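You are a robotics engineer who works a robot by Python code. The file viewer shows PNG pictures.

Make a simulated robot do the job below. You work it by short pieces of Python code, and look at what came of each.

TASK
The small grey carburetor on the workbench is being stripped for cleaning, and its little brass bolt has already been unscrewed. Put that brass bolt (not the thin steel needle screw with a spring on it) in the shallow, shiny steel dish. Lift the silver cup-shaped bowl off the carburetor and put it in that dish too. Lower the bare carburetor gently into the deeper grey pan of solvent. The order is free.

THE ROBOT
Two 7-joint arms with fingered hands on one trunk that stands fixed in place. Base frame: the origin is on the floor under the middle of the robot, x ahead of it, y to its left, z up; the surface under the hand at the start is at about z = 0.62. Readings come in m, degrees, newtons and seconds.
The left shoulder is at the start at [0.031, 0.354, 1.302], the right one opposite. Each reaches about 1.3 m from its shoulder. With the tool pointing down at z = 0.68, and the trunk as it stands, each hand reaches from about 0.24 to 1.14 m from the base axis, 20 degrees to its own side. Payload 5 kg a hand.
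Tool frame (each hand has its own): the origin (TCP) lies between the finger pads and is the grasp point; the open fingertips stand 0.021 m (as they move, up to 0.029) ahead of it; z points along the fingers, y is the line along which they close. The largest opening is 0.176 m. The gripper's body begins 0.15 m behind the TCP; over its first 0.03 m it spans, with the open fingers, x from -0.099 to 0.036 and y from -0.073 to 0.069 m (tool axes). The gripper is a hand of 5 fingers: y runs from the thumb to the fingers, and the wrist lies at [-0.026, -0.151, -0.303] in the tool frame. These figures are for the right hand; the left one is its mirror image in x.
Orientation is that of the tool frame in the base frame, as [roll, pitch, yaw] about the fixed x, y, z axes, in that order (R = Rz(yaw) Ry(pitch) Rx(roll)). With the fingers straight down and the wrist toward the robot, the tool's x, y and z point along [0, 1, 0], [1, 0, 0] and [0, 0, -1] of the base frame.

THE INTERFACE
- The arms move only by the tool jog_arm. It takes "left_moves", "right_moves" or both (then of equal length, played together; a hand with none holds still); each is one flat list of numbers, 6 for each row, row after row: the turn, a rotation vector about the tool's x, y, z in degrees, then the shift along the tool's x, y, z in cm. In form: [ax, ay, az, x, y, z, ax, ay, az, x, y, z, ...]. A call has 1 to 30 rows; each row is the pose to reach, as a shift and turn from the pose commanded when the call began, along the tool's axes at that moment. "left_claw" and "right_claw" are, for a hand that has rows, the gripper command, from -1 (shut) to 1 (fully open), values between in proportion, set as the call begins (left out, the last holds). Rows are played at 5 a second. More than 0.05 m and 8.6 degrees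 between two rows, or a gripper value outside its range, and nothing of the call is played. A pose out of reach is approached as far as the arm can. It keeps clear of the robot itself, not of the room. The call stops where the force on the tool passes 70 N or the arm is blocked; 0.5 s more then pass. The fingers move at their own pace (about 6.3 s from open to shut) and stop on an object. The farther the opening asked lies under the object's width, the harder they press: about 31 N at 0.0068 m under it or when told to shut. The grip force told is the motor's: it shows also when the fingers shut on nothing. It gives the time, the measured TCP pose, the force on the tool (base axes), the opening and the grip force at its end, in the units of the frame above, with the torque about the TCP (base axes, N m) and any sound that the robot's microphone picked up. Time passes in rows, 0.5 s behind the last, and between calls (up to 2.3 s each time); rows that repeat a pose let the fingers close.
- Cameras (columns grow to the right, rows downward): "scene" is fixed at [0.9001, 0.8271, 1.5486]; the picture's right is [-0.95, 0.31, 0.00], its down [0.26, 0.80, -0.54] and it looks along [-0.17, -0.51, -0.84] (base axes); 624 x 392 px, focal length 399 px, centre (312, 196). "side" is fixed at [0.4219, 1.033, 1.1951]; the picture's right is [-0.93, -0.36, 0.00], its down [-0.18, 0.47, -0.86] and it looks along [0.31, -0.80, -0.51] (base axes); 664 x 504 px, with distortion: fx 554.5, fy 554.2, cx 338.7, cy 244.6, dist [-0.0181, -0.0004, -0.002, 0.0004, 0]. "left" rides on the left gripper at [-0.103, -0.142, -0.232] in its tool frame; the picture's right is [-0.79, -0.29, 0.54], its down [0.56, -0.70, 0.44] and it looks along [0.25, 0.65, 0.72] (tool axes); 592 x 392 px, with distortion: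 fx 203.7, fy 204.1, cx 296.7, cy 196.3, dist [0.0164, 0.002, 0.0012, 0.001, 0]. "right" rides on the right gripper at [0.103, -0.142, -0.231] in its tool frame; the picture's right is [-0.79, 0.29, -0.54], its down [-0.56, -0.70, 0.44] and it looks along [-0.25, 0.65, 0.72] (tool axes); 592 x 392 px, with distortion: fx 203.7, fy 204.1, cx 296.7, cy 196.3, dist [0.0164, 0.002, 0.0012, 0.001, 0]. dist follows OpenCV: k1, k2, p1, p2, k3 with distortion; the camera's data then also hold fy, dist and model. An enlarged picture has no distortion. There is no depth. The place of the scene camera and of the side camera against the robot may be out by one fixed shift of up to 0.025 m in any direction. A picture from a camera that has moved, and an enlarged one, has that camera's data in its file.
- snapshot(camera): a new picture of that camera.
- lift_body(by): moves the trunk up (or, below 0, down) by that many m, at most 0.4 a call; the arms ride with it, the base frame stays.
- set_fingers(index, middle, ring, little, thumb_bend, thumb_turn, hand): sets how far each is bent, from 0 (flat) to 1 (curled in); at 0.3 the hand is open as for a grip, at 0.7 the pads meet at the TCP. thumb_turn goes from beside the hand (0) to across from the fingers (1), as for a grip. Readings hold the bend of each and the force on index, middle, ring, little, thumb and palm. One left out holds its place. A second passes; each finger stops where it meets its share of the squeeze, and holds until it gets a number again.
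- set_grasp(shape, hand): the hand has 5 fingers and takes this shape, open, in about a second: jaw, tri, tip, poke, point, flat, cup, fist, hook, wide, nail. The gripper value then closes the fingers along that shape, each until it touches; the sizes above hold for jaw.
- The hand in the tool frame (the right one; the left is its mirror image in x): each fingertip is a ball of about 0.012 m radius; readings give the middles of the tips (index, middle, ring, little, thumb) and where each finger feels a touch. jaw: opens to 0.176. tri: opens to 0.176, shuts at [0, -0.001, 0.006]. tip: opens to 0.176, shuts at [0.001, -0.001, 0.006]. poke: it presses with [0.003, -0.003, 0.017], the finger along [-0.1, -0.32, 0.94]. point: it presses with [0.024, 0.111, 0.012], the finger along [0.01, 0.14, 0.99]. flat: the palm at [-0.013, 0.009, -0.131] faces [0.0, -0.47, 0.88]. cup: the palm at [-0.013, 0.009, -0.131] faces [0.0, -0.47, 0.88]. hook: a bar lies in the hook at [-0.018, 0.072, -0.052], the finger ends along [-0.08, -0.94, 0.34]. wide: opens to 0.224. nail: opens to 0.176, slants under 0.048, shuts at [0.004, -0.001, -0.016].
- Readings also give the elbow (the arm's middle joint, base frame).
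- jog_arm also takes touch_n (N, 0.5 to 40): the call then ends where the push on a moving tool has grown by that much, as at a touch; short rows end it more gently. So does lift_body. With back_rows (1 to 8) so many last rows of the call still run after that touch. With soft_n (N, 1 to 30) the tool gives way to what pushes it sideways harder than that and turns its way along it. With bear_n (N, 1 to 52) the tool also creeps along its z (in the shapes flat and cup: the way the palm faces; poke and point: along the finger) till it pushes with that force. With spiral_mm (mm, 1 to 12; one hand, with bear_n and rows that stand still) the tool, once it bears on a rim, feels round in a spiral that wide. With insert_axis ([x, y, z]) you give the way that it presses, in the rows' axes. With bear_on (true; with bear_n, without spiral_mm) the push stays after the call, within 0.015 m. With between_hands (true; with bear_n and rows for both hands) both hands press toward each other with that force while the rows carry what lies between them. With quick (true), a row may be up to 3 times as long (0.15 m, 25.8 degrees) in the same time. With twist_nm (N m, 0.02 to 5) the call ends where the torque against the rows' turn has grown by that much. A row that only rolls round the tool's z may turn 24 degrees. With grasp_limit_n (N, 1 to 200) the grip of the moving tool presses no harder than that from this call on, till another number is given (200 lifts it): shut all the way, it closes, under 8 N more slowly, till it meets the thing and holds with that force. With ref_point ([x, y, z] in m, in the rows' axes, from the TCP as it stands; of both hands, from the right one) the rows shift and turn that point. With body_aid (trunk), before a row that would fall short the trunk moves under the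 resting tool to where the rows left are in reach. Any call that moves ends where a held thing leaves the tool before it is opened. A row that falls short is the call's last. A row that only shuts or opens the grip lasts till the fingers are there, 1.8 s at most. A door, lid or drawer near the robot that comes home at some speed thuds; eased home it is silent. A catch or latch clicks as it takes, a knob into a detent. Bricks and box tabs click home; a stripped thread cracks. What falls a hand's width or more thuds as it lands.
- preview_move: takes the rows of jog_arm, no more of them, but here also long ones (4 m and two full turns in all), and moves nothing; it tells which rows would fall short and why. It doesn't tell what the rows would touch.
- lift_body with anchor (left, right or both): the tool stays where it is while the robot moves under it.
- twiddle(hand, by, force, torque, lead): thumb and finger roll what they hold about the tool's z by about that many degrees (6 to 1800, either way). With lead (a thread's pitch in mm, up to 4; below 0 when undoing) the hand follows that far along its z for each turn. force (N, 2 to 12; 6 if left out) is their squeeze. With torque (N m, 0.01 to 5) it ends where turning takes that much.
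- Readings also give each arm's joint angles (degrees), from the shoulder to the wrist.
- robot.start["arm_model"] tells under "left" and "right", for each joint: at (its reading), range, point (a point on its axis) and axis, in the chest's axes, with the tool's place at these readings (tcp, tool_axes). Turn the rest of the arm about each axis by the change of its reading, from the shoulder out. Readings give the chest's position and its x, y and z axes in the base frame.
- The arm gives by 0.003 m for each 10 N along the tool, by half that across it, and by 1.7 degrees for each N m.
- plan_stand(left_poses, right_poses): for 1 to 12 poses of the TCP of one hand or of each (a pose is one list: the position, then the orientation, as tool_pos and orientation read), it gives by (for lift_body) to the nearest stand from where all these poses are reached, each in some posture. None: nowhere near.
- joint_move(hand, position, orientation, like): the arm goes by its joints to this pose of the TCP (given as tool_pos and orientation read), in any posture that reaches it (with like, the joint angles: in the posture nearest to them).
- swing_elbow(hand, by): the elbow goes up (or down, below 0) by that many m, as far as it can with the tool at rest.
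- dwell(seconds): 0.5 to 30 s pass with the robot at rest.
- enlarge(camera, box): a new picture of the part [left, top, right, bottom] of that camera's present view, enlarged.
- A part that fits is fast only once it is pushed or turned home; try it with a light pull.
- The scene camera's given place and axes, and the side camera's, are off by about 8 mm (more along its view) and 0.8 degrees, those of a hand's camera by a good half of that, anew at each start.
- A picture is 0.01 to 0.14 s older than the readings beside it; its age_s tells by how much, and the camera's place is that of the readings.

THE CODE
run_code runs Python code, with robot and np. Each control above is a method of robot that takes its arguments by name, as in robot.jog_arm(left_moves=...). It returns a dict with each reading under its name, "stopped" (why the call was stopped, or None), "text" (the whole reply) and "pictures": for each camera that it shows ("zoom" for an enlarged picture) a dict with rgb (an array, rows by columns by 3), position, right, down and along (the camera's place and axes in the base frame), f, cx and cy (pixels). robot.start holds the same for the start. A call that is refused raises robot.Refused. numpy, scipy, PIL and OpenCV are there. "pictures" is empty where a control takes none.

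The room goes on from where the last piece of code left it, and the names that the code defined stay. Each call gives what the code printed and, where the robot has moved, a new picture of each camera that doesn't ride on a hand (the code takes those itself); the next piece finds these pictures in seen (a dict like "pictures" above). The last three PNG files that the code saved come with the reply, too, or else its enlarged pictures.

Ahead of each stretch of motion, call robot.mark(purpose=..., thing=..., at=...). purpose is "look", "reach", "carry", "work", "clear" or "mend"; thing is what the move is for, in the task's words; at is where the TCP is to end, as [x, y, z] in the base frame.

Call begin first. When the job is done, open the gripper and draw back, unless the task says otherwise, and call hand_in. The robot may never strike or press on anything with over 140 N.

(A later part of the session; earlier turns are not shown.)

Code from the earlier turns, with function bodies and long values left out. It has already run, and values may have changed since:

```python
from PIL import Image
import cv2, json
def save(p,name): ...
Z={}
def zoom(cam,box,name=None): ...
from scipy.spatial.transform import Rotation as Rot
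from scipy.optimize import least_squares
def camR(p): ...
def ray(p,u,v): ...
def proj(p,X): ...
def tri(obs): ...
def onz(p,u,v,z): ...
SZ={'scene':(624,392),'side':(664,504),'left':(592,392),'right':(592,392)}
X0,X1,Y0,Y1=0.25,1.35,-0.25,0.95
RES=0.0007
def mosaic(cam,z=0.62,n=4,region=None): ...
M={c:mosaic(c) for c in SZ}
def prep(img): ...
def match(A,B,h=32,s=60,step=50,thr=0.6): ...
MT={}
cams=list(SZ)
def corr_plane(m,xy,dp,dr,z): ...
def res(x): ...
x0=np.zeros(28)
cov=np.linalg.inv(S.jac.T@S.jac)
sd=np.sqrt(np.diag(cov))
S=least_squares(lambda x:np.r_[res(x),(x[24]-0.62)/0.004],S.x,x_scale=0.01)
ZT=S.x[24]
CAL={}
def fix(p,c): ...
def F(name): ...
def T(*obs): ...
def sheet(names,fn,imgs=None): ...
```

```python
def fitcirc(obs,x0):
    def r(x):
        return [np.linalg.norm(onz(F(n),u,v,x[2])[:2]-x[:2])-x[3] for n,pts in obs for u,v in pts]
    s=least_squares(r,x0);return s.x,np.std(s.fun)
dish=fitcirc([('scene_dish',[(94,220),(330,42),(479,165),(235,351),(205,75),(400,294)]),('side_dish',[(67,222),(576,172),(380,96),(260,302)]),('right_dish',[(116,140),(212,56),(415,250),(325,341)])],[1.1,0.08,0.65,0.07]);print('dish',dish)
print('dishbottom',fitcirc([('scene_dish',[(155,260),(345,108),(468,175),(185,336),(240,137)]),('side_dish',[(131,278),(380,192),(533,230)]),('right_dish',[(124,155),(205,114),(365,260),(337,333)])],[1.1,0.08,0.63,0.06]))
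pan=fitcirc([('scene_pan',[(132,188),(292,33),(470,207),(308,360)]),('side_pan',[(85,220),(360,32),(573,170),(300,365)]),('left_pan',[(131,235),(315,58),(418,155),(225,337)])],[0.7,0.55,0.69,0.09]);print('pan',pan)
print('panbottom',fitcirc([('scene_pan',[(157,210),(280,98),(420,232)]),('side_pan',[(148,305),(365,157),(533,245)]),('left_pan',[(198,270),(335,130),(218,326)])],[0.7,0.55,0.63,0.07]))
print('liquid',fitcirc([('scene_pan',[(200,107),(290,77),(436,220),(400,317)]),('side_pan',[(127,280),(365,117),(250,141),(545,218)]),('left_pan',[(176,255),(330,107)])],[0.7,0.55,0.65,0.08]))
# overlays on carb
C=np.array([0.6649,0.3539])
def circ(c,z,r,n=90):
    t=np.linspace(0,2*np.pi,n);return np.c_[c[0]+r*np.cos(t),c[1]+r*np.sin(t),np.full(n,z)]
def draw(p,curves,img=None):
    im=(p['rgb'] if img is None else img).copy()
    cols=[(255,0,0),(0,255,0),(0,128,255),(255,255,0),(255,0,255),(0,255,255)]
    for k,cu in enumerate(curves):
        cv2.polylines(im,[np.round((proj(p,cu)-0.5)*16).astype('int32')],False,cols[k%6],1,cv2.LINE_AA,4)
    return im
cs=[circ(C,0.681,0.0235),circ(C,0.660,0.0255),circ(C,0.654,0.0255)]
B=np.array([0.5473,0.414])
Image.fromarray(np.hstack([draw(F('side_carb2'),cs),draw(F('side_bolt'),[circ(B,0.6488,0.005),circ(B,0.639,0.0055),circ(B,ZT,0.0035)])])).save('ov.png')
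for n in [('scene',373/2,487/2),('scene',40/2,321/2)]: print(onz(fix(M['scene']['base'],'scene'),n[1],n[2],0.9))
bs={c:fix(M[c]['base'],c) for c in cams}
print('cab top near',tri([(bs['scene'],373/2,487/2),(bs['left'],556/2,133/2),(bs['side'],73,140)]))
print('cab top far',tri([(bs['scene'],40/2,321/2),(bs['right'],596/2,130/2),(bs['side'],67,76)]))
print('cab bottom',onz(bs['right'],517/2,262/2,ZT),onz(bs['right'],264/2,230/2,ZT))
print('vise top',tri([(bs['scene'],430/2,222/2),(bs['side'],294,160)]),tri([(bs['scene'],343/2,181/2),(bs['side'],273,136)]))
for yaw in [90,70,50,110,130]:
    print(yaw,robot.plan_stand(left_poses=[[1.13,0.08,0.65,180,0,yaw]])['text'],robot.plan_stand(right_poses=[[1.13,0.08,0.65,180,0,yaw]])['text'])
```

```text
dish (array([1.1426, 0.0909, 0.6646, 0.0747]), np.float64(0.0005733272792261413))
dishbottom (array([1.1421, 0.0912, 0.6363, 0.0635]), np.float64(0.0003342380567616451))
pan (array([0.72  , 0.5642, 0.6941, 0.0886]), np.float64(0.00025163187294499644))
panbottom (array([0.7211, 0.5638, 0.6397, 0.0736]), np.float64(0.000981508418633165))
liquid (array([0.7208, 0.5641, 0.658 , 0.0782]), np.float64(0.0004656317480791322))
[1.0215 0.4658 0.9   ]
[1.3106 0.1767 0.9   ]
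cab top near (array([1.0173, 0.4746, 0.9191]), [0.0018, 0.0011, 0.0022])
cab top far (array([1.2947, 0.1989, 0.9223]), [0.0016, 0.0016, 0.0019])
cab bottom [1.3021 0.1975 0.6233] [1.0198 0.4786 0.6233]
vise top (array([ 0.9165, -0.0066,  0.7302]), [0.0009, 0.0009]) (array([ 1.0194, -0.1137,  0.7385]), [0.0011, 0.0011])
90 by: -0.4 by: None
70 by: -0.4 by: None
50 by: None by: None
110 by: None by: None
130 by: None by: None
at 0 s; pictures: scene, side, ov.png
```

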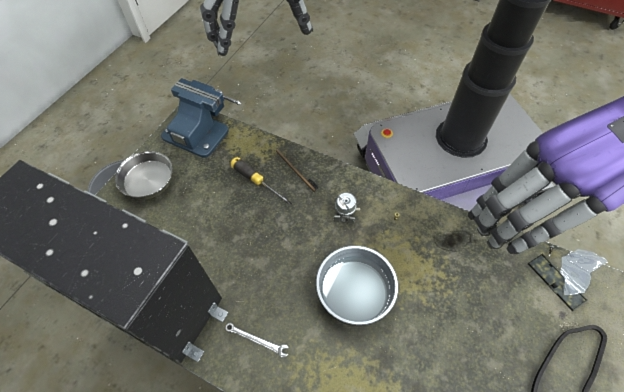

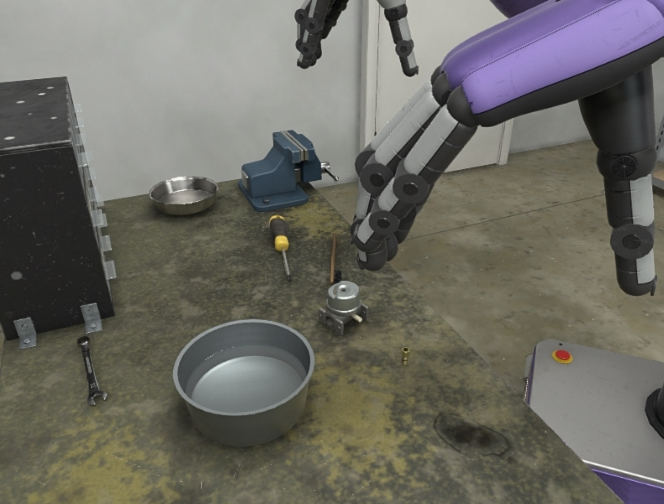

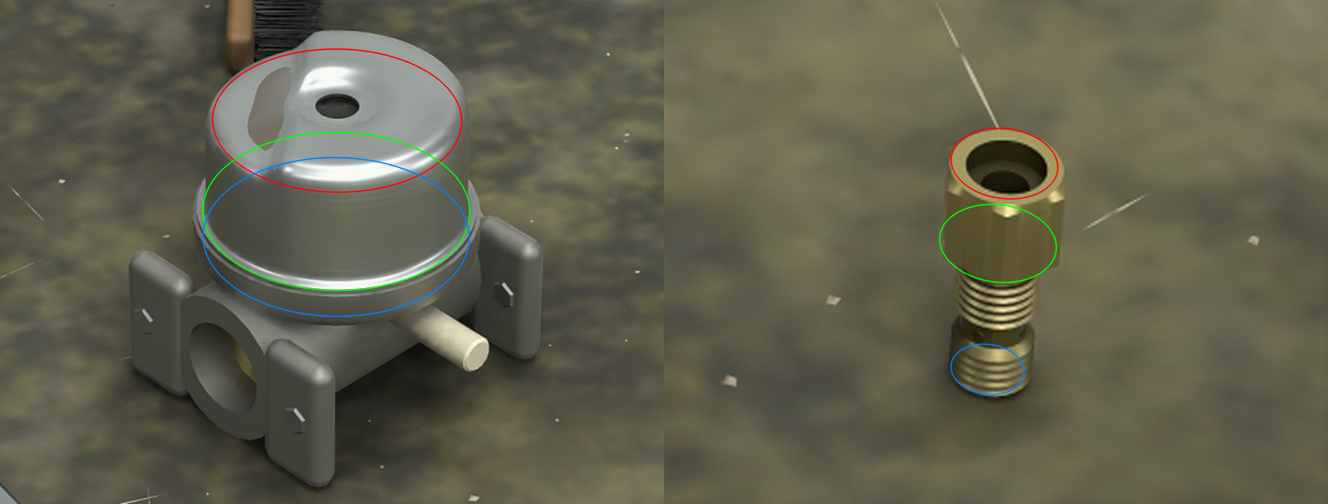

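```python
def Rtool(head,tilt=0,roll=0):
    # head: azimuth of tool y (thumb->fingers); tilt: fingers lean forward along head; roll: lean about tool y
    R0=np.array([[0,1,0],[1,0,0],[0,0,-1.]]).T
    return Rot.from_euler('z',head,degrees=True).as_matrix()@Rot.from_euler('y',-tilt,degrees=True).as_matrix()@Rot.from_euler('x',roll,degrees=True).as_matrix()@R0
def rpy(R): return Rot.from_matrix(R).as_euler('xyz',degrees=True)
def pose(p,R): return [float(a) for a in list(p)+list(rpy(R))]
print(Rtool(0,20))
for P in [[1.16,0.07,0.663],[1.12,0.10,0.658]]:
  for head in [-5,-20]:
    print(P,head,[(t,robot.plan_stand(left_poses=[pose(P,Rtool(head,t))])['by']) for t in [0,5,10,15,20,25,30,40]])
print(robot.plan_stand(left_poses=[pose([1.12,0.1,0.66],Rtool(-10,15))]))
```

```text
[[ 0.      0.9397  0.342 ]
 [ 1.      0.      0.    ]
 [ 0.      0.342  -0.9397]]
[1.16, 0.07, 0.663] -5 [(0, None), (5, -0.4), (10, -0.4), (15, -0.4), (20, -0.4), (25, -0.4), (30, -0.4), (40, -0.4)]
[1.16, 0.07, 0.663] -20 [(0, None), (5, -0.4), (10, -0.4), (15, -0.4), (20, -0.4), (25, -0.4), (30, -0.4), (40, -0.4)]
[1.12, 0.1, 0.658] -5 [(0, -0.4), (5, -0.4), (10, -0.4), (15, -0.4), (20, -0.4), (25, -0.4), (30, -0.4), (40, -0.4)]
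[1.12, 0.1, 0.658] -20 [(0, -0.4), (5, -0.4), (10, -0.4), (15, -0.4), (20, -0.4), (25, -0.4), (30, -0.4), (40, -0.4)]
{'stopped': None, 'text': 'by: -0.4', 'by': -0.4, 'pictures': {}}
at 0 s; pictures: scene, side
```

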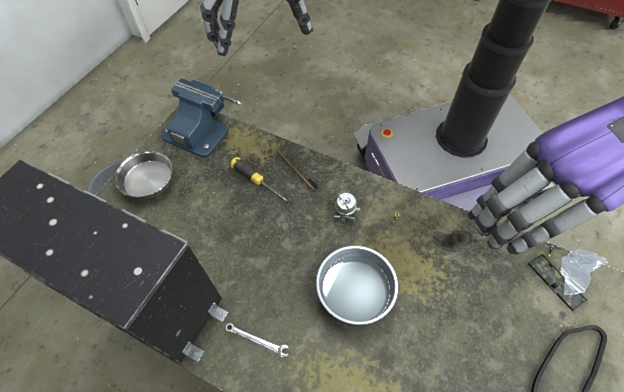

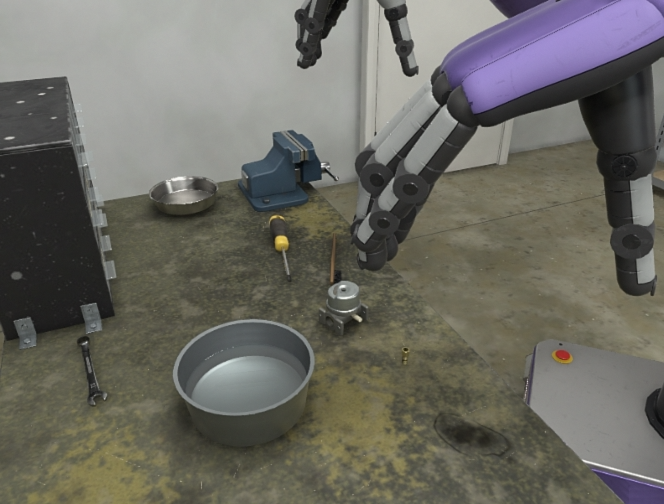

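```python
AM=robot.start['arm_model']
def fk(hand,q,cp=None,cR=None):
    m=AM[hand];R=np.eye(3);t=np.zeros(3);pts=[]
    for i in range(7):
        p=np.array(m['point'][i]);a=np.array(m['axis'][i]);a/=np.linalg.norm(a)
        pts.append(R@p+t)
        Ri=Rot.from_rotvec(a*np.radians(q[i]-m['at'][i])).as_matrix()
        t=R@(p-Ri@p)+t;R=R@Ri
    pts.append(R@np.array(m['tcp'])+t);pts=np.array(pts);RT=R@np.array(m['tool_axes']).T
    if cp is not None: pts=pts@cR.T+cp;RT=cR@RT
    return pts,RT
cp0=np.array(robot.start['chest position']);cR0=np.array(robot.start['chest axes']).T
print(fk('left',robot.start['left_joint angles'],cp0,cR0))
print(fk('right',robot.start['right_joint angles'],cp0,cR0))
for e in [2,10,20,30,40,50,60]:
    q=np.array(AM['left']['at']);q[3]=e;p,_=fk('left',q);print(e,np.linalg.norm(p[5]-p[1]))
for t in [0,15]:
    print(t,[(round(x,2),robot.plan_stand(left_poses=[pose([x,0.1,0.66],Rtool(-12,t))])['by']) for x in np.arange(0.98,1.26,0.02)])
```

```text
(array([[ 0.0317,  0.2683,  1.3016],
       [ 0.0317,  0.354 ,  1.3015],
       [-0.0238,  0.4622,  1.214 ],
       [-0.1217,  0.7328,  1.0125],
       [ 0.0139,  0.7178,  1.0798],
       [ 0.2629,  0.6215,  1.2437],
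       [ 0.2965,  0.6217,  1.2001],
       [ 0.417 ,  0.5966,  0.9426]]), array([[-0.0016,  1.    ,  0.0112],
       [ 1.    ,  0.0015,  0.0035],
       [ 0.0035,  0.0112, -1.    ]]))
(array([[ 0.0317, -0.2685,  1.3016],
       [ 0.0317, -0.3542,  1.3016],
       [ 0.1218, -0.3193,  1.1872],
       [ 0.3537, -0.2188,  0.9431],
       [ 0.4485, -0.1386,  1.0308],
       [ 0.595 ,  0.0065,  1.2668],
       [ 0.6287,  0.0066,  1.2232],
       [ 0.7493,  0.0335,  0.966 ]]), array([[-0.001 ,  1.    ,  0.012 ],
       [ 1.    ,  0.001 ,  0.0019],
       [ 0.0019,  0.012 , -1.    ]]))
2 0.9611270048594294
10 0.9627465334407214
20 0.9581867425839378
30 0.9463463281068973
40 0.9273158518919763
50 0.9012409185652704
60 0.8683211401637274
0 [(np.float64(0.98), -0.3), (np.float64(1.0), -0.4), (np.float64(1.02), -0.4), (np.float64(1.04), -0.4), (np.float64(1.06), -0.4), (np.float64(1.08), -0.4), (np.float64(1.1), -0.4), (np.float64(1.12), -0.4), (np.float64(1.14), -0.4), (np.float64(1.16), None), (np.float64(1.18), None), (np.float64(1.2), None), (np.float64(1.22), None), (np.float64(1.24), None), (np.float64(1.26), None)]
15 [(np.float64(0.98), -0.2), (np.float64(1.0), -0.2), (np.float64(1.02), -0.3), (np.float64(1.04), -0.3), (np.float64(1.06), -0.4), (np.float64(1.08), -0.4), (np.float64(1.1), -0.4), (np.float64(1.12), -0.4), (np.float64(1.14), -0.4), (np.float64(1.16), -0.4), (np.float64(1.18), -0.4), (np.float64(1.2), -0.4), (np.float64(1.22), -0.4), (np.float64(1.24), None), (np.float64(1.26), None)]
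at 0 s; pictures: scene, side
```

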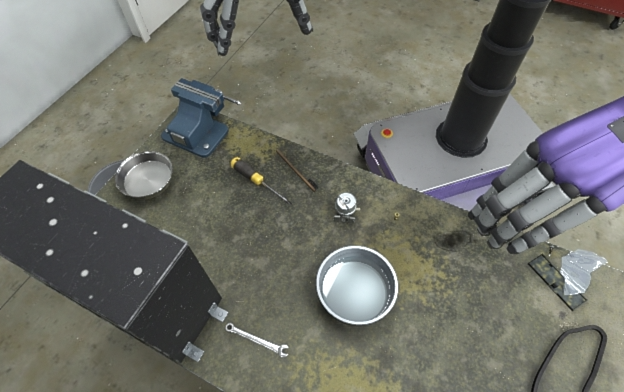

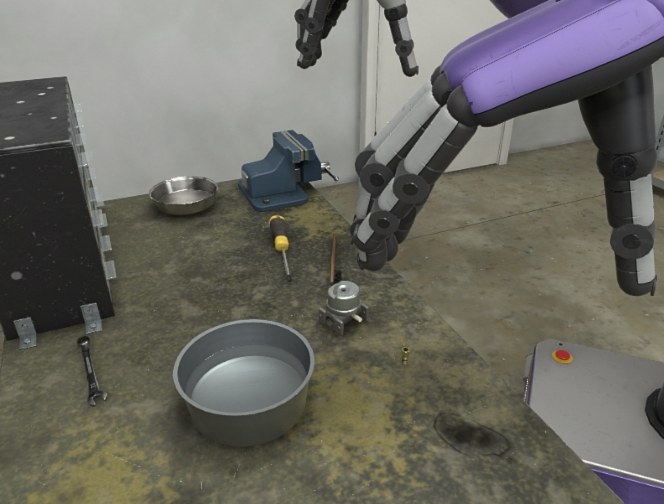

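```python
last=dict(robot.start)
def cur(hand='left',r=None):
    r=r or last
    return np.array(r[hand+'_tool_pos']),Rot.from_euler('xyz',r[hand+'_orientation'],degrees=True).as_matrix()
def row(p0,R0,p,R):
    return [float(a) for a in np.r_[np.degrees(Rot.from_matrix(R0.T@R).as_rotvec()),100*R0.T@(np.array(p)-p0)]]
p0,R0=cur()
WL=np.array([0.026,-0.151,-0.303])
for x,t in [(1.0,0),(1.04,0),(1.08,0),(1.12,0),(1.08,15),(1.12,15),(1.16,15),(1.12,30),(1.16,30)]:
    P=np.array([x,0.1,0.66]);R=Rtool(-12,t)
    r=robot.preview_move(left_moves=row(p0,R0,[0.6,0.4,0.75],Rtool(0))+row(p0,R0,P,R))
    print(x,t,round(np.linalg.norm(P+R@WL-[0.031,0.354,1.302]),3),r['text'])
```

```text
1.0 0 0.915 every row is in reach
left fingertips at the last pose, as now bent (base frame): [[1.093, 0.068, 0.653], [1.099, 0.097, 0.652], [1.106, 0.125, 0.659], [1.109, 0.152, 0.691], [0.899, 0.12, 0.655]]
1.04 0 0.951 every row is in reach
left fingertips at the last pose, as now bent (base frame): [[1.133, 0.068, 0.653], [1.139, 0.097, 0.652], [1.146, 0.125, 0.659], [1.149, 0.152, 0.691], [0.939, 0.12, 0.655]]
1.08 0 0.988 left hand would fall short: row 2 (row 2: the arm is stretched; short by 0.024 m and 1.0 degrees; the last pose is in reach with the trunk moved by -0.1 m; with body_aid the robot looks for a place from which the rows are in reach)
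left fingertips at the last pose, as now bent (base frame): [[1.173, 0.068, 0.653], [1.179, 0.097, 0.652], [1.186, 0.125, 0.659], [1.189, 0.152, 0.691], [0.979, 0.12, 0.655]]
1.12 0 1.025 left hand would fall short: row 2 (row 2: the arm is stretched; short by 0.063 m and 1.0 degrees; the last pose is in reach with the trunk moved by -0.15 m; with body_aid the robot looks for a place from which the rows are in reach)
left fingertips at the last pose, as now bent (base frame): [[1.213, 0.067, 0.653], [1.219, 0.097, 0.652], [1.226, 0.125, 0.659], [1.229, 0.152, 0.691], [1.019, 0.12, 0.655]]
1.08 15 0.939 every row is in reach
left fingertips at the last pose, as now bent (base frame): [[1.171, 0.068, 0.679], [1.178, 0.097, 0.678], [1.183, 0.126, 0.685], [1.177, 0.154, 0.715], [0.983, 0.119, 0.629]]
1.12 15 0.974 left hand would fall short: row 2 (row 2: the arm is stretched; short by 0.012 m and 0.0 degrees; the last pose is in reach with the trunk moved by -0.05 m; with body_aid the robot looks for a place from which the rows are in reach)
left fingertips at the last pose, as now bent (base frame): [[1.211, 0.068, 0.679], [1.218, 0.097, 0.678], [1.223, 0.126, 0.685], [1.217, 0.154, 0.715], [1.023, 0.119, 0.629]]
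1.16 15 1.011 left hand would fall short: row 2 (row 2: the arm is stretched; short by 0.053 m and 2.0 degrees; the last pose is in reach with the trunk moved by -0.1 m; with body_aid the robot looks for a place from which the rows are in reach)
left fingertips at the last pose, as now bent (base frame): [[1.251, 0.068, 0.679], [1.258, 0.097, 0.678], [1.263, 0.126, 0.685], [1.257, 0.154, 0.715], [1.063, 0.119, 0.629]]
1.12 30 0.952 every row is in reach
left fingertips at the last pose, as now bent (base frame): [[1.203, 0.069, 0.704], [1.209, 0.099, 0.703], [1.213, 0.128, 0.71], [1.2, 0.158, 0.736], [1.034, 0.117, 0.605]]
1.16 30 0.986 left hand would fall short: row 2 (row 2: the arm is stretched; short by 0.025 m and 1.0 degrees; the last pose is in reach with the trunk moved by -0.05 m; with body_aid the robot looks for a place from which the rows are in reach)
left fingertips at the last pose, as now bent (base frame): [[1.243, 0.069, 0.704], [1.249, 0.099, 0.703], [1.253, 0.128, 0.709], [1.24, 0.158, 0.736], [1.074, 0.117, 0.605]]
at 0 s; pictures: scene, side
```

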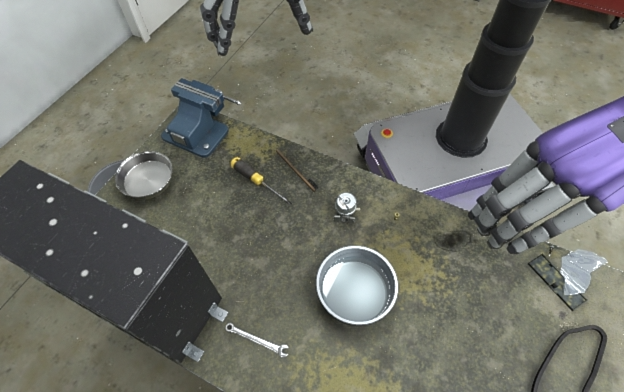

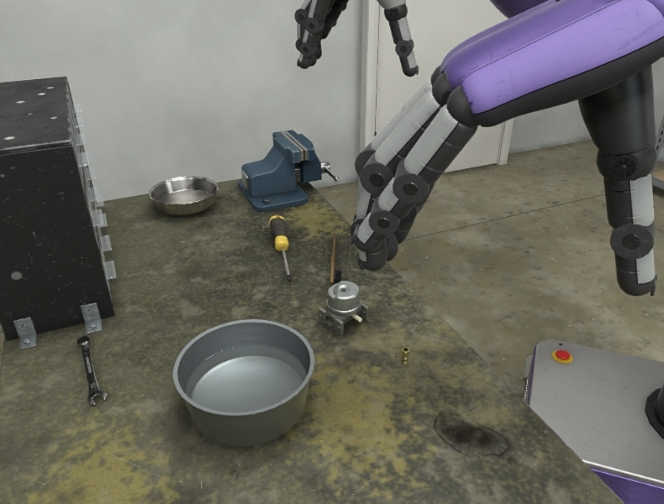

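```python
from scipy.spatial.transform import Slerp
def ikstep(hand,q,P,R,cp,cR):
    q=np.array(q,float)
    for it in range(8):
        p,RT=fk(hand,q,cp,cR);e=np.r_[P-p[7],Rot.from_matrix(R@RT.T).as_rotvec()]
        J=np.zeros((6,7))
        for i in range(7):
            q2=q.copy();q2[i]+=0.01;p2,R2=fk(hand,q2,cp,cR);J[:,i]=np.r_[p2[7]-p[7],Rot.from_matrix(R2@np.linalg.inv(RT)).as_rotvec()]/np.radians(0.01)
        q+=np.degrees(J.T@np.linalg.solve(J@J.T+1e-4*np.eye(6),e))
    return q,fk(hand,q,cp,cR)[0]
def sim(hand,q,wps,dz):
    cp=cp0+[0.012,0,dz]
    for (pa,Ra),(pb,Rb) in zip(wps[:-1],wps[1:]):
        sl=Slerp([0,1],Rot.from_matrix([Ra,Rb]))
        for k,s in enumerate(np.linspace(0,1,13)[1:]):
            P=np.array(pa)*(1-s)+np.array(pb)*s
            q,p=ikstep(hand,q,P,sl(s).as_matrix(),cp,cR0)
            if k%4==3: print(P,'elbow',p[3].round(2),q.round())
    return q
q=sim('left',AM['left']['at'],[cur(),([0.547,0.414,0.92],Rtool(12))],0)
q=sim('left',q,[([0.547,0.414,0.72],Rtool(12)),([0.547,0.414,0.65],Rtool(12)),([0.6,0.38,0.75],Rtool(10)),([1.12,0.06,0.67],Rtool(-14,12)),([0.665,0.354,0.68],Rtool(0,5)),([0.72,0.564,0.66],Rtool(-25,0))],-0.2)
sim('right',AM['right']['at'],[cur('right'),([0.62,-0.25,1.0],Rtool(0))],0)
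zoom('scene',[386,207,410,224],'scene_bolt');zoom('left',[394,191,414,205],'left_bolt')
def hexa(c,z,r,a0): 
    t=np.radians(a0+30+60*np.arange(7));return np.c_[c[0]+r*np.cos(t),c[1]+r*np.sin(t),np.full(7,z)]
Image.fromarray(np.hstack([draw(F(n),[hexa(B,0.648,0.0062,12)]) for n in ['scene_bolt','left_bolt']])).save('ov.png')
```

```text
[0.4688 0.5367 0.9312] elbow [-0.04  0.77  1.03] [-21.  54.  29. 147.  49. -88.  35.]
[0.5079 0.4754 0.9256] elbow [0.06 0.79 1.06] [ -3.  60.   4. 147.  41. -92.  52.]
[0.547 0.414 0.92 ] elbow [0.16 0.74 1.01] [  17.   52.  -17.  145.   32. -103.   58.]
[0.547  0.414  0.6967] elbow [0.14 0.74 0.8 ] [  14.   52.  -18.  144.   29. -100.   58.]
[0.547  0.414  0.6733] elbow [0.13 0.74 0.8 ] [ 12.  53. -19. 143.  27. -98.  58.]
[0.547 0.414 0.65 ] elbow [0.12 0.74 0.79] [ 10.  52. -20. 142.  24. -95.  58.]
[0.5647 0.4027 0.6833] elbow [0.16 0.73 0.79] [  16.   50.  -21.  141.   27. -100.   57.]
[0.5823 0.3913 0.7167] elbow [0.2  0.72 0.79] [  23.   48.  -22.  140.   30. -104.   55.]
[0.6  0.38 0.75] elbow [0.24 0.7  0.79] [  29.   45.  -23.  139.   32. -108.   54.]
[0.7733 0.2733 0.7233] elbow [0.34 0.6  0.78] [ 42.  32. -36. 117.  24. -95.  45.]
[0.9467 0.1667 0.6967] elbow [0.43 0.49 0.81] [ 52.  19. -42.  88.  21. -77.  35.]
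[1.12 0.06 0.67] elbow [0.51 0.33 0.91] [ 67.   1. -45.  43.  26. -50.  19.]
[0.9683 0.158  0.6733] elbow [0.43 0.49 0.81] [ 52.  18. -43.  84.  22. -70.  32.]
[0.8167 0.256  0.6767] elbow [0.33 0.6  0.78] [ 40.  32. -39. 111.  23. -82.  40.]
[0.665 0.354 0.68 ] elbow [0.22 0.71 0.79] [ 26.  48. -30. 131.  27. -87.  48.]
[0.6833 0.424  0.6733] elbow [0.18 0.76 0.84] [ 24.  56. -25. 125.  40. -74.  36.]
[0.7017 0.494  0.6667] elbow [0.16 0.79 0.89] [ 23.  63. -23. 116.  55. -65.  19.]
[0.72  0.564 0.66 ] elbow [0.16 0.8  0.91] [ 25.  65. -22. 105.  70. -61.  -2.]
[ 0.7148 -0.0616  0.9696] elbow [ 0.35 -0.27  0.91] [  36.   -7.  -28.  114.   -9. -115.   25.]
[ 0.6674 -0.1558  0.9848] elbow [ 0.33 -0.33  0.89] [  33.   -2.  -23.  126.   -4. -121.   20.]
[ 0.62 -0.25  1.  ] elbow [ 0.31 -0.38  0.88] [  31.    4.  -14.  136.    2. -126.   15.]
Traceback (most recent call last):
  File "code13", line 27, in <module>
    Image.fromarray(np.hstack([draw(F(n),[hexa(B,0.648,0.0062,12)]) for n in ['scene_bolt','left_bolt']])).save('ov.png')
                    ~~~~~~~~~^^^^^^^^^^^^^^^^^^^^^^^^^^^^^^^^^^^^^^^^^^^^^^^^^^^^^^^^^^^^^^^^^^^^^^^^^^^^
ValueError: all the input array dimensions except for the concatenation axis must match exactly, but along dimension 0, the array at index 0 has size 392 and the array at index 1 has size 393
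at 0 s; pictures: 157_zoom.png, 158_zoom.png
```

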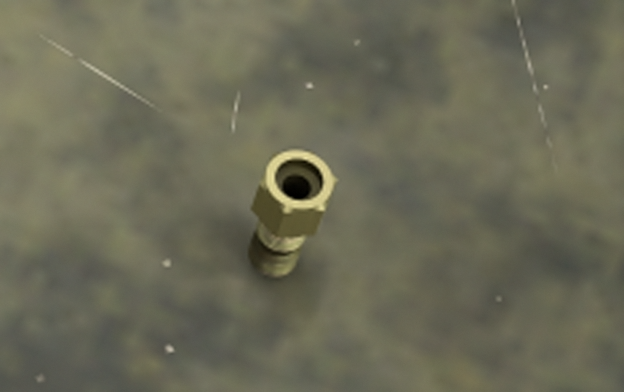

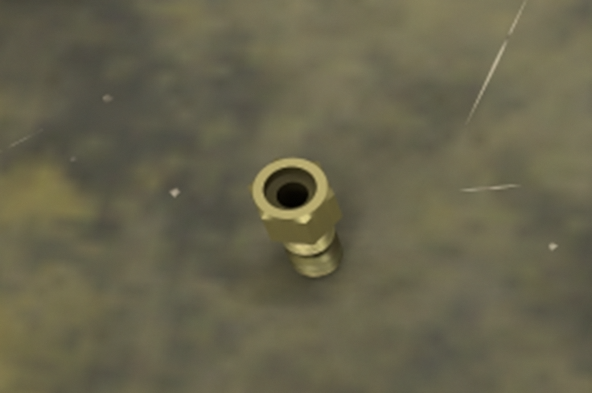

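```python
for n,c,vs in [('scene_bolt',(299,179),[(335,180),(322,207),(287,211)]),('left_bolt',(290,184),[(265,215),(304,219),(329,193)])]:
    cc=onz(F(n),*c,0.6488);print(cc,[np.degrees(np.arctan2(*(onz(F(n),*v,0.648)-cc)[[1,0]])).round() for v in vs])
def claw(w): return float(np.clip(2*w/0.176-1,-1,1))
def show(r,hand='left'):
    print('t',r['time'],'stopped:',r['stopped'])
    for k in ['tool_pos','orientation','wrist_force','ft_torque','grip_width','gripper_force','finger forces','fingertips','joint angles','elbow']:
        print(' ',k,r.get(hand+'_'+k))
    print('  chest',r.get('chest position'))
    known=set(robot.start.keys())
    for k in r:
        if k not in known: print('  +',k,r[k])
def ease(n,a=0.3):
    t=np.linspace(0,1,2001);v=np.minimum(1,np.minimum(t,1-t)/a);v=np.sin(v*np.pi/2)+0.03;s=np.cumsum(v);s=(s-s[0])/(s[-1]-s[0])
    return np.interp(np.arange(1,n+1)/n,t,s)
def bez(pts,u):
    from math import comb
    pts=np.array(pts,float);m=len(pts)-1
    return sum(comb(m,k)*((1-u)**(m-k)*u**k)[:,None]*pts[k] for k in range(m+1))
def path(hand,ctrl,R1,n,rot=(0,1),a=0.3,start=None):
    p0,R0=start or cur(hand)
    cu=bez([p0]+list(ctrl),np.linspace(0,1,600));L=np.r_[0,np.cumsum(np.linalg.norm(np.diff(cu,axis=0),axis=1))]
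    s=ease(n,a);P=np.stack([np.interp(s*L[-1],L,cu[:,i]) for i in range(3)],1)
    w=np.clip((s-rot[0])/(rot[1]-rot[0]),0,1);Rs=Slerp([0,1],Rot.from_matrix([R0,R1]))(w).as_matrix()
    rows=sum([row(p0,R0,p,R) for p,R in zip(P,Rs)],[])
    return rows,P
lr,P=path('left',[[0.547,0.414,0.905]],Rtool(12),14)
rr,_=path('right',[[0.66,-0.30,0.97]],Rtool(-8,15),14)
pv=robot.preview_move(left_moves=lr,right_moves=rr)['text'];print(pv)
if 'every row is in reach' in pv:
    robot.mark(purpose='reach',thing='brass bolt',at=[0.547,0.414,0.65])
    last=robot.set_grasp(shape='tip',hand='left')
    last=robot.jog_arm(left_moves=lr,right_moves=rr,left_claw=claw(0.034));show(last);show(last,'right')
```

```text
[0.5471 0.4142 0.6488] [np.float64(164.0), np.float64(107.0), np.float64(48.0)]
[0.5477 0.4137 0.6488] [np.float64(108.0), np.float64(163.0), np.float64(-141.0)]
left hand would fall short: row 2, 3, 4, 5, 6, 7, 8, 9, 10, 11 (row 2: joint 4 at its end (1 is at the shoulder); short by 0.01 m and 1.0 degrees; another posture of the arm reaches the last pose; with body_aid the robot looks for a place from which the rows are in reach)
left fingertips at the last pose, as now bent (base frame): [[0.645, 0.423, 0.899], [0.639, 0.452, 0.898], [0.634, 0.481, 0.905], [0.625, 0.507, 0.937], [0.446, 0.392, 0.901]]
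right fingertips at the last pose, as now bent (base frame): [[0.757, -0.302, 0.99], [0.754, -0.332, 0.989], [0.749, -0.361, 0.996], [0.734, -0.386, 1.026], [0.563, -0.286, 0.94]]
at 0 s; pictures: scene, side
```

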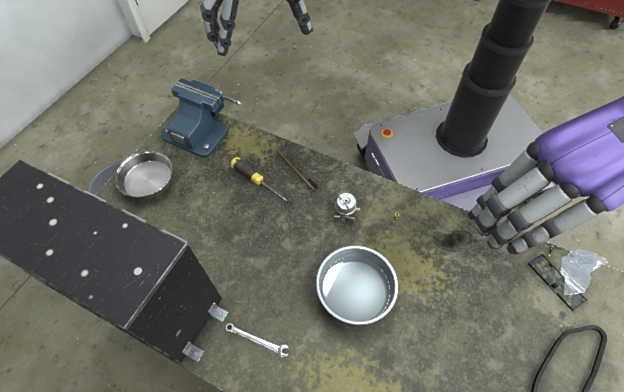

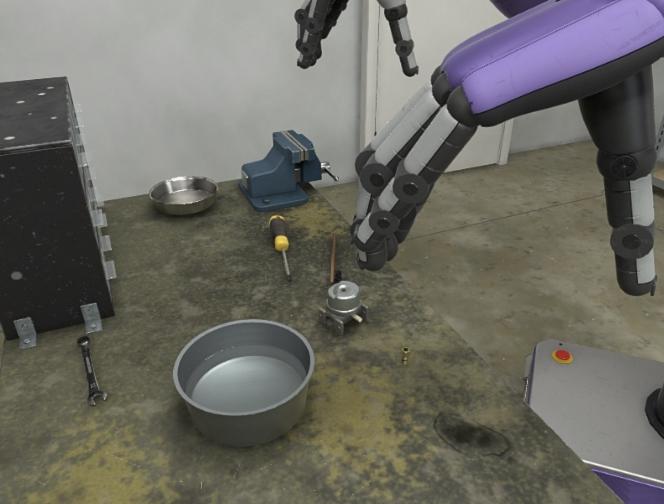

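```python
lr,P=path('left',[[0.53,0.55,0.915],[0.547,0.414,0.90]],Rtool(15),14)
pv=robot.preview_move(left_moves=lr,right_moves=rr)['text'];print(pv)
if 'every row is in reach' in pv:
    robot.mark(purpose='reach',thing='brass bolt',at=[0.547,0.414,0.65])
    last=robot.set_grasp(shape='tip',hand='left')
    last=robot.jog_arm(left_moves=lr,right_moves=rr,left_claw=claw(0.034));show(last);show(last,'right')
```

```text
every row is in reach
left fingertips at the last pose, as now bent (base frame): [[0.644, 0.428, 0.894], [0.636, 0.457, 0.893], [0.63, 0.486, 0.9], [0.62, 0.511, 0.932], [0.447, 0.387, 0.896]]
right fingertips at the last pose, as now bent (base frame): [[0.757, -0.302, 0.99], [0.754, -0.332, 0.989], [0.749, -0.361, 0.996], [0.734, -0.386, 1.026], [0.563, -0.286, 0.94]]
t 5.0 stopped: None
  tool_pos [0.5446, 0.4124, 0.9012]
  orientation [180.0, -0.2, 104.6]
  wrist_force [0.5, -0.1, 0.3]
  ft_torque [0.01, -0.01, -0.04]
  grip_width 0.0367
  gripper_force 0.1
  finger forces [0.1, 0.1, 0.0, 0.0, 0.0, 0.0]
  fingertips [[-0.0094, 0.0284, 0.0076], [0.0207, -0.0057, -0.0816], [0.0425, -0.0118, -0.0974], [0.0639, -0.0145, -0.1081], [0.0003, -0.0312, 0.0063]]
  joint angles [15.1, 49.3, -16.9, 145.1, 27.0, -105.0, 58.0]
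  elbow [0.1403, 0.7234, 0.9861]
  chest [0.03, -0.0002, 1.302]
  + left joints allow a turn about the tool's z of [260.0, -10.0]
  + right joints allow a turn about the tool's z of [10.0, -260.0]
t 5.0 stopped: None
  tool_pos [0.6592, -0.2999, 0.9715]
  orientation [165.0, -0.2, 81.8]
  wrist_force [1.4, 0.1, -0.1]
  ft_torque [0.06, -0.02, 0.02]
  grip_width 0.1755
  gripper_force 0.0
  finger forces [0.1, 0.0, 0.0, 0.1, 0.0, 0.1]
  fingertips [[0.0111, 0.0997, 0.0057], [-0.0191, 0.0997, 0.0067], [-0.0481, 0.0999, 0.0002], [-0.0749, 0.098, -0.0319], [0.0001, -0.1009, 0.0036]]
  joint angles [31.6, 35.9, -32.8, 140.4, 9.5, -104.6, 52.3]
  elbow [0.2602, -0.6285, 0.9515]
  chest [0.03, -0.0002, 1.302]
  + left joints allow a turn about the tool's z of [260.0, -10.0]
  + right joints allow a turn about the tool's z of [10.0, -260.0]
at 5 s; pictures: scene, side
```

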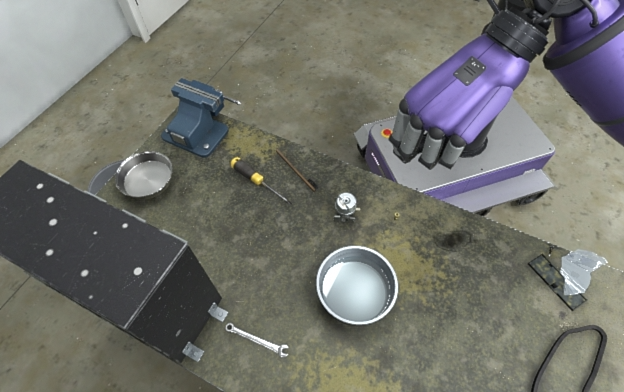

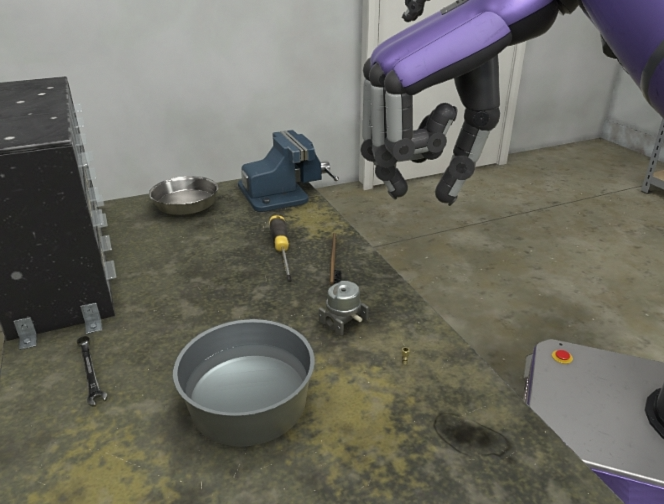

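```python
def tips(r=None,hand='left'):
    r=r or last;p,R=cur(hand,r);return np.array(r[hand+'_fingertips'])@R.T+p
def look(cam,X,half,name=None):
    # enlarge round the base point X, half = half width in m
    b=fix(robot.snapshot(camera=cam)['pictures'][cam],cam) if cam in('left','right') else bs[cam]
    W,H=SZ[cam];u,v=proj(b,np.array(X,float))[0];d=(np.array(X)-b['position'])@b['along']
    hw=min(b['f']*half/d,W/2);hh=hw*H/W
    u=np.clip(u,hw,W-hw);v=np.clip(v,hh,H-hh)
    p=zoom(cam,[int(round(u-hw)),int(round(v-hh)),int(round(u+hw)),int(round(v+hh))],name);return fix(p,cam)
def ball(p,X,r=0.012):
    d=X-p['position'];d/=np.linalg.norm(d);a=np.cross(d,[0,0,1]);a/=np.linalg.norm(a);b=np.cross(d,a);t=np.linspace(0,2*np.pi,50)[:,None]
    return X+r*(a*np.cos(t)+b*np.sin(t))
def out(imgs,fn):
    H=max(i.shape[0] for i in imgs)
    Image.fromarray(np.hstack([np.pad(i,((0,H-i.shape[0]),(0,700-i.shape[1]),(0,0))) for i in imgs])).save(fn)
sn=robot.snapshot(camera='left');print(sn.keys(),sn['text'][:300])
tp=tips();ST1=last
a=look('side',tp[[0,4]].mean(0)+[0,0,0.01],0.07,'side_f1');b=look('left',tp[[0,4]].mean(0),0.1,'left_f1')
out([draw(p,[ball(p,tp[0]),ball(p,tp[4])]) for p in (a,b)],'f1.png')
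M['left1']=mosaic('left')
```

```text
dict_keys(['stopped', 'text', 'taken', 'pictures']) taken
at 5 s; pictures: f1.png
```

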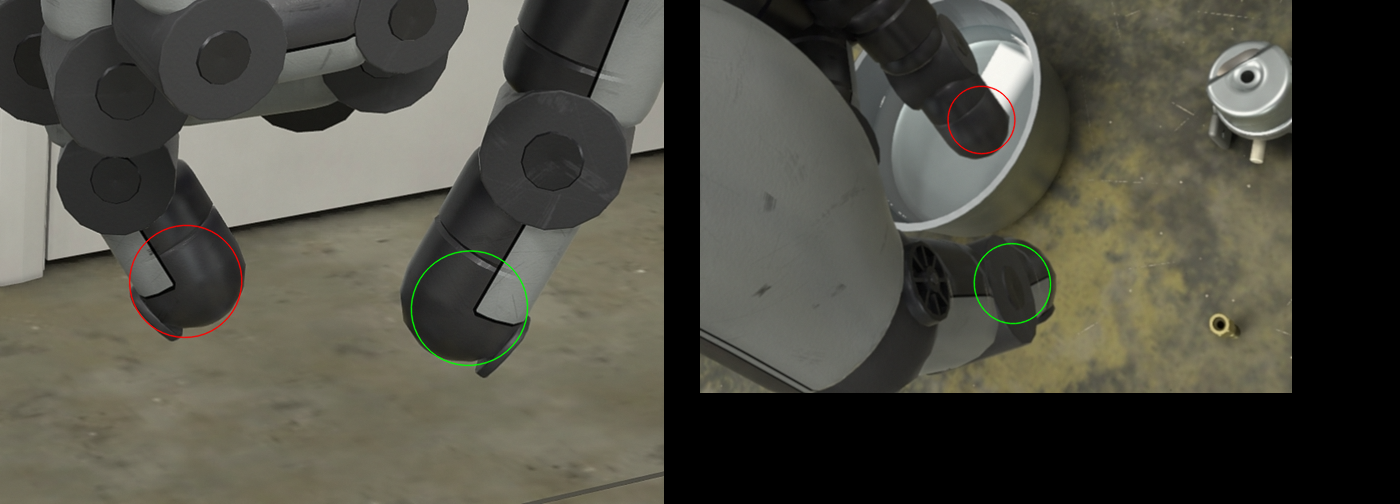

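```python
robot.mark(purpose='reach',thing='brass bolt',at=[0.547,0.414,0.65])
last=robot.lift_body(by=-0.2);show(last);show(last,'right')
tp=tips();ST2=last
mid=np.array([0.547,0.414,0.672])
a=look('side',mid,0.07,'side_f2');b=look('left',mid,0.09,'left_f2');c=look('scene',mid,0.09,'scene_f2')
out([draw(p,[ball(p,tp[0]),ball(p,tp[4]),circ(B,0.6488,0.0054)]) for p in (a,b)],'f1.png')
save(dict(rgb=draw(c,[ball(c,tp[0]),ball(c,tp[4]),circ(B,0.6488,0.0054)])),'f2.png')
M['left2']=mosaic('left')
```

```text
t 7.9 stopped: None
  tool_pos [0.5298, 0.4128, 0.6541]
  orientation [-174.7, -1.7, 104.8]
  wrist_force [-0.1, -0.4, 0.2]
  ft_torque [0.02, 0.04, 0.01]
  grip_width 0.0387
  gripper_force 0.0
  finger forces [0.0, 0.0, 0.0, 0.0, 0.0, 0.0]
  fingertips [[-0.0089, 0.0279, 0.0055], [0.0231, -0.0062, -0.0821], [0.0446, -0.0126, -0.0969], [0.0639, -0.0145, -0.1081], [0.0003, -0.0312, 0.0063]]
  joint angles [14.6, 44.2, -12.9, 145.6, 24.4, -108.0, 53.0]
  elbow [0.1282, 0.6958, 0.7386]
  chest [0.0576, -0.0015, 1.1019]
  + the left hand was carried 0.016 m aside 
t 7.9 stopped: None
  tool_pos [0.6591, -0.2996, 0.7721]
  orientation [164.9, -0.2, 81.8]
  wrist_force [0.1, -0.1, -0.9]
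  ft_torque [-0.01, 0.0, 0.01]
  grip_width 0.1755
  gripper_force 0.0
  finger forces [0.0, 0.1, 0.0, 0.0, 0.0, 0.0]
  fingertips [[0.0111, 0.0997, 0.0057], [-0.0191, 0.0997, 0.0067], [-0.0481, 0.0999, 0.0002], [-0.0749, 0.098, -0.0319], [0.0001, -0.1009, 0.0036]]
  joint angles [29.2, 22.2, -21.5, 144.1, 0.0, -108.4, 35.2]
  elbow [0.2509, -0.5289, 0.6712]
  chest [0.0576, -0.0015, 1.1019]
  + the left hand was carried 0.016 m aside
at 8 s; pictures: scene, side, f1.png, f2.png
```

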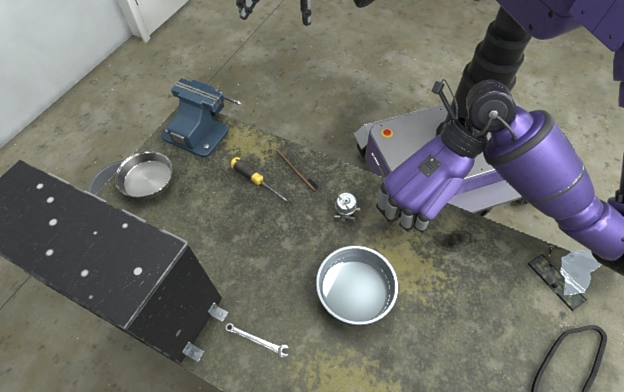

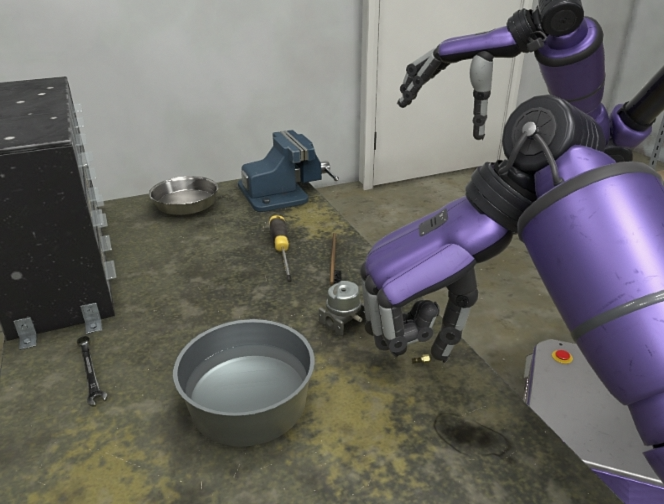

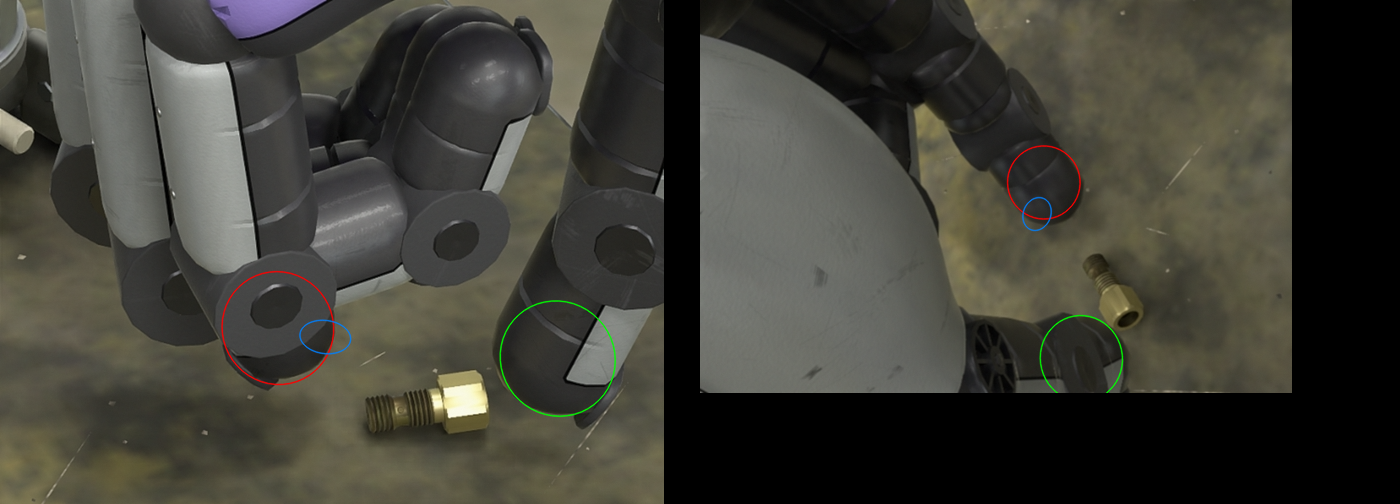

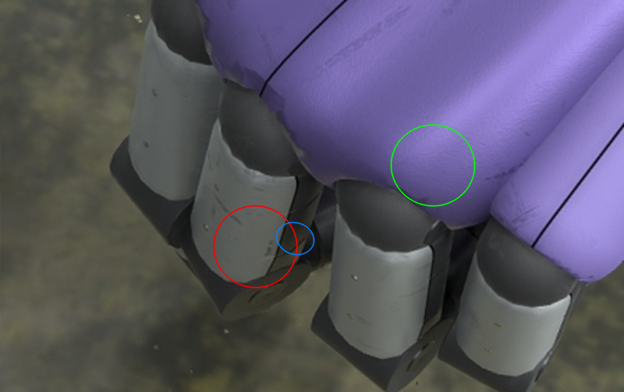

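```python
print(last['text'])
h=T(('side_f2',487,400),('left_f2',427,316));t=T(('side_f2',367,415),('left_f2',392,262));print(h,t)
print(np.degrees(np.arctan2(*(t[0]-h[0])[[1,0]])))
a=zoom('scene',[500,190,624,320]);b=robot.snapshot(camera='left')['pictures']['left']
out([a['rgb'],b['rgb']],'f1.png')
big=np.hstack([M['left1']['img'][700:1200,200:700],M['left2']['img'][700:1200,200:700]]);save(dict(rgb=big),'f2.png')
```

```text
time: 7.9
left_tool_pos: [0.5298, 0.4128, 0.6541]
left_orientation: [-174.7, -1.7, 104.8]
left_wrist_force: [-0.1, -0.4, 0.2]
left_ft_torque: [0.02, 0.04, 0.01]
left_grip_width: 0.0387
left_gripper_force: 0.0
left_shape: tip
left_bend: [0.63, 0.93, 0.95, 0.96, 0.63, 1.0]
left_finger forces: [0.0, 0.0, 0.0, 0.0, 0.0, 0.0]
left_fingertips: [[-0.0089, 0.0279, 0.0055], [0.0231, -0.0062, -0.0821], [0.0446, -0.0126, -0.0969], [0.0639, -0.0145, -0.1081], [0.0003, -0.0312, 0.0063]]
left_joint angles: [14.6, 44.2, -12.9, 145.6, 24.4, -108.0, 53.0]
left_elbow: [0.1282, 0.6958, 0.7386]
right_tool_pos: [0.6591, -0.2996, 0.7721]
right_orientation: [164.9, -0.2, 81.8]
right_wrist_force: [0.1, -0.1, -0.9]
right_ft_torque: [-0.01, 0.0, 0.01]
right_grip_width: 0.1755
right_gripper_force: 0.0
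right_shape: jaw
right_bend: [0.3, 0.3, 0.3, 0.3, 0.3, 0.97]
right_finger forces: [0.0, 0.1, 0.0, 0.0, 0.0, 0.0]
right_fingertips: [[0.0111, 0.0997, 0.0057], [-0.0191, 0.0997, 0.0067], [-0.0481, 0.0999, 0.0002], [-0.0749, 0.098, -0.0319], [0.0001, -0.1009, 0.0036]]
right_joint angles: [29.2, 22.2, -21.5, 144.1, 0.0, -108.4, 35.2]
right_elbow: [0.2509, -0.5289, 0.6712]
trunk travel left (down, up): [-0.26, 0.541]
chest position: [0.0576, -0.0015, 1.1019]
chest axes: [[0.9833, 0.0, -0.1821], [0.0, 1.0, 0.0], [0.1821, 0.0, 0.9833]]
the left hand was carried 0.016 m aside
(array([0.5135, 0.3984, 0.6287]), [0.0004, 0.0004]) (array([0.5362, 0.4091, 0.6252]), [0.0016, 0.0016])
25.29704871861953
at 8 s; pictures: f1.png, f2.png
```

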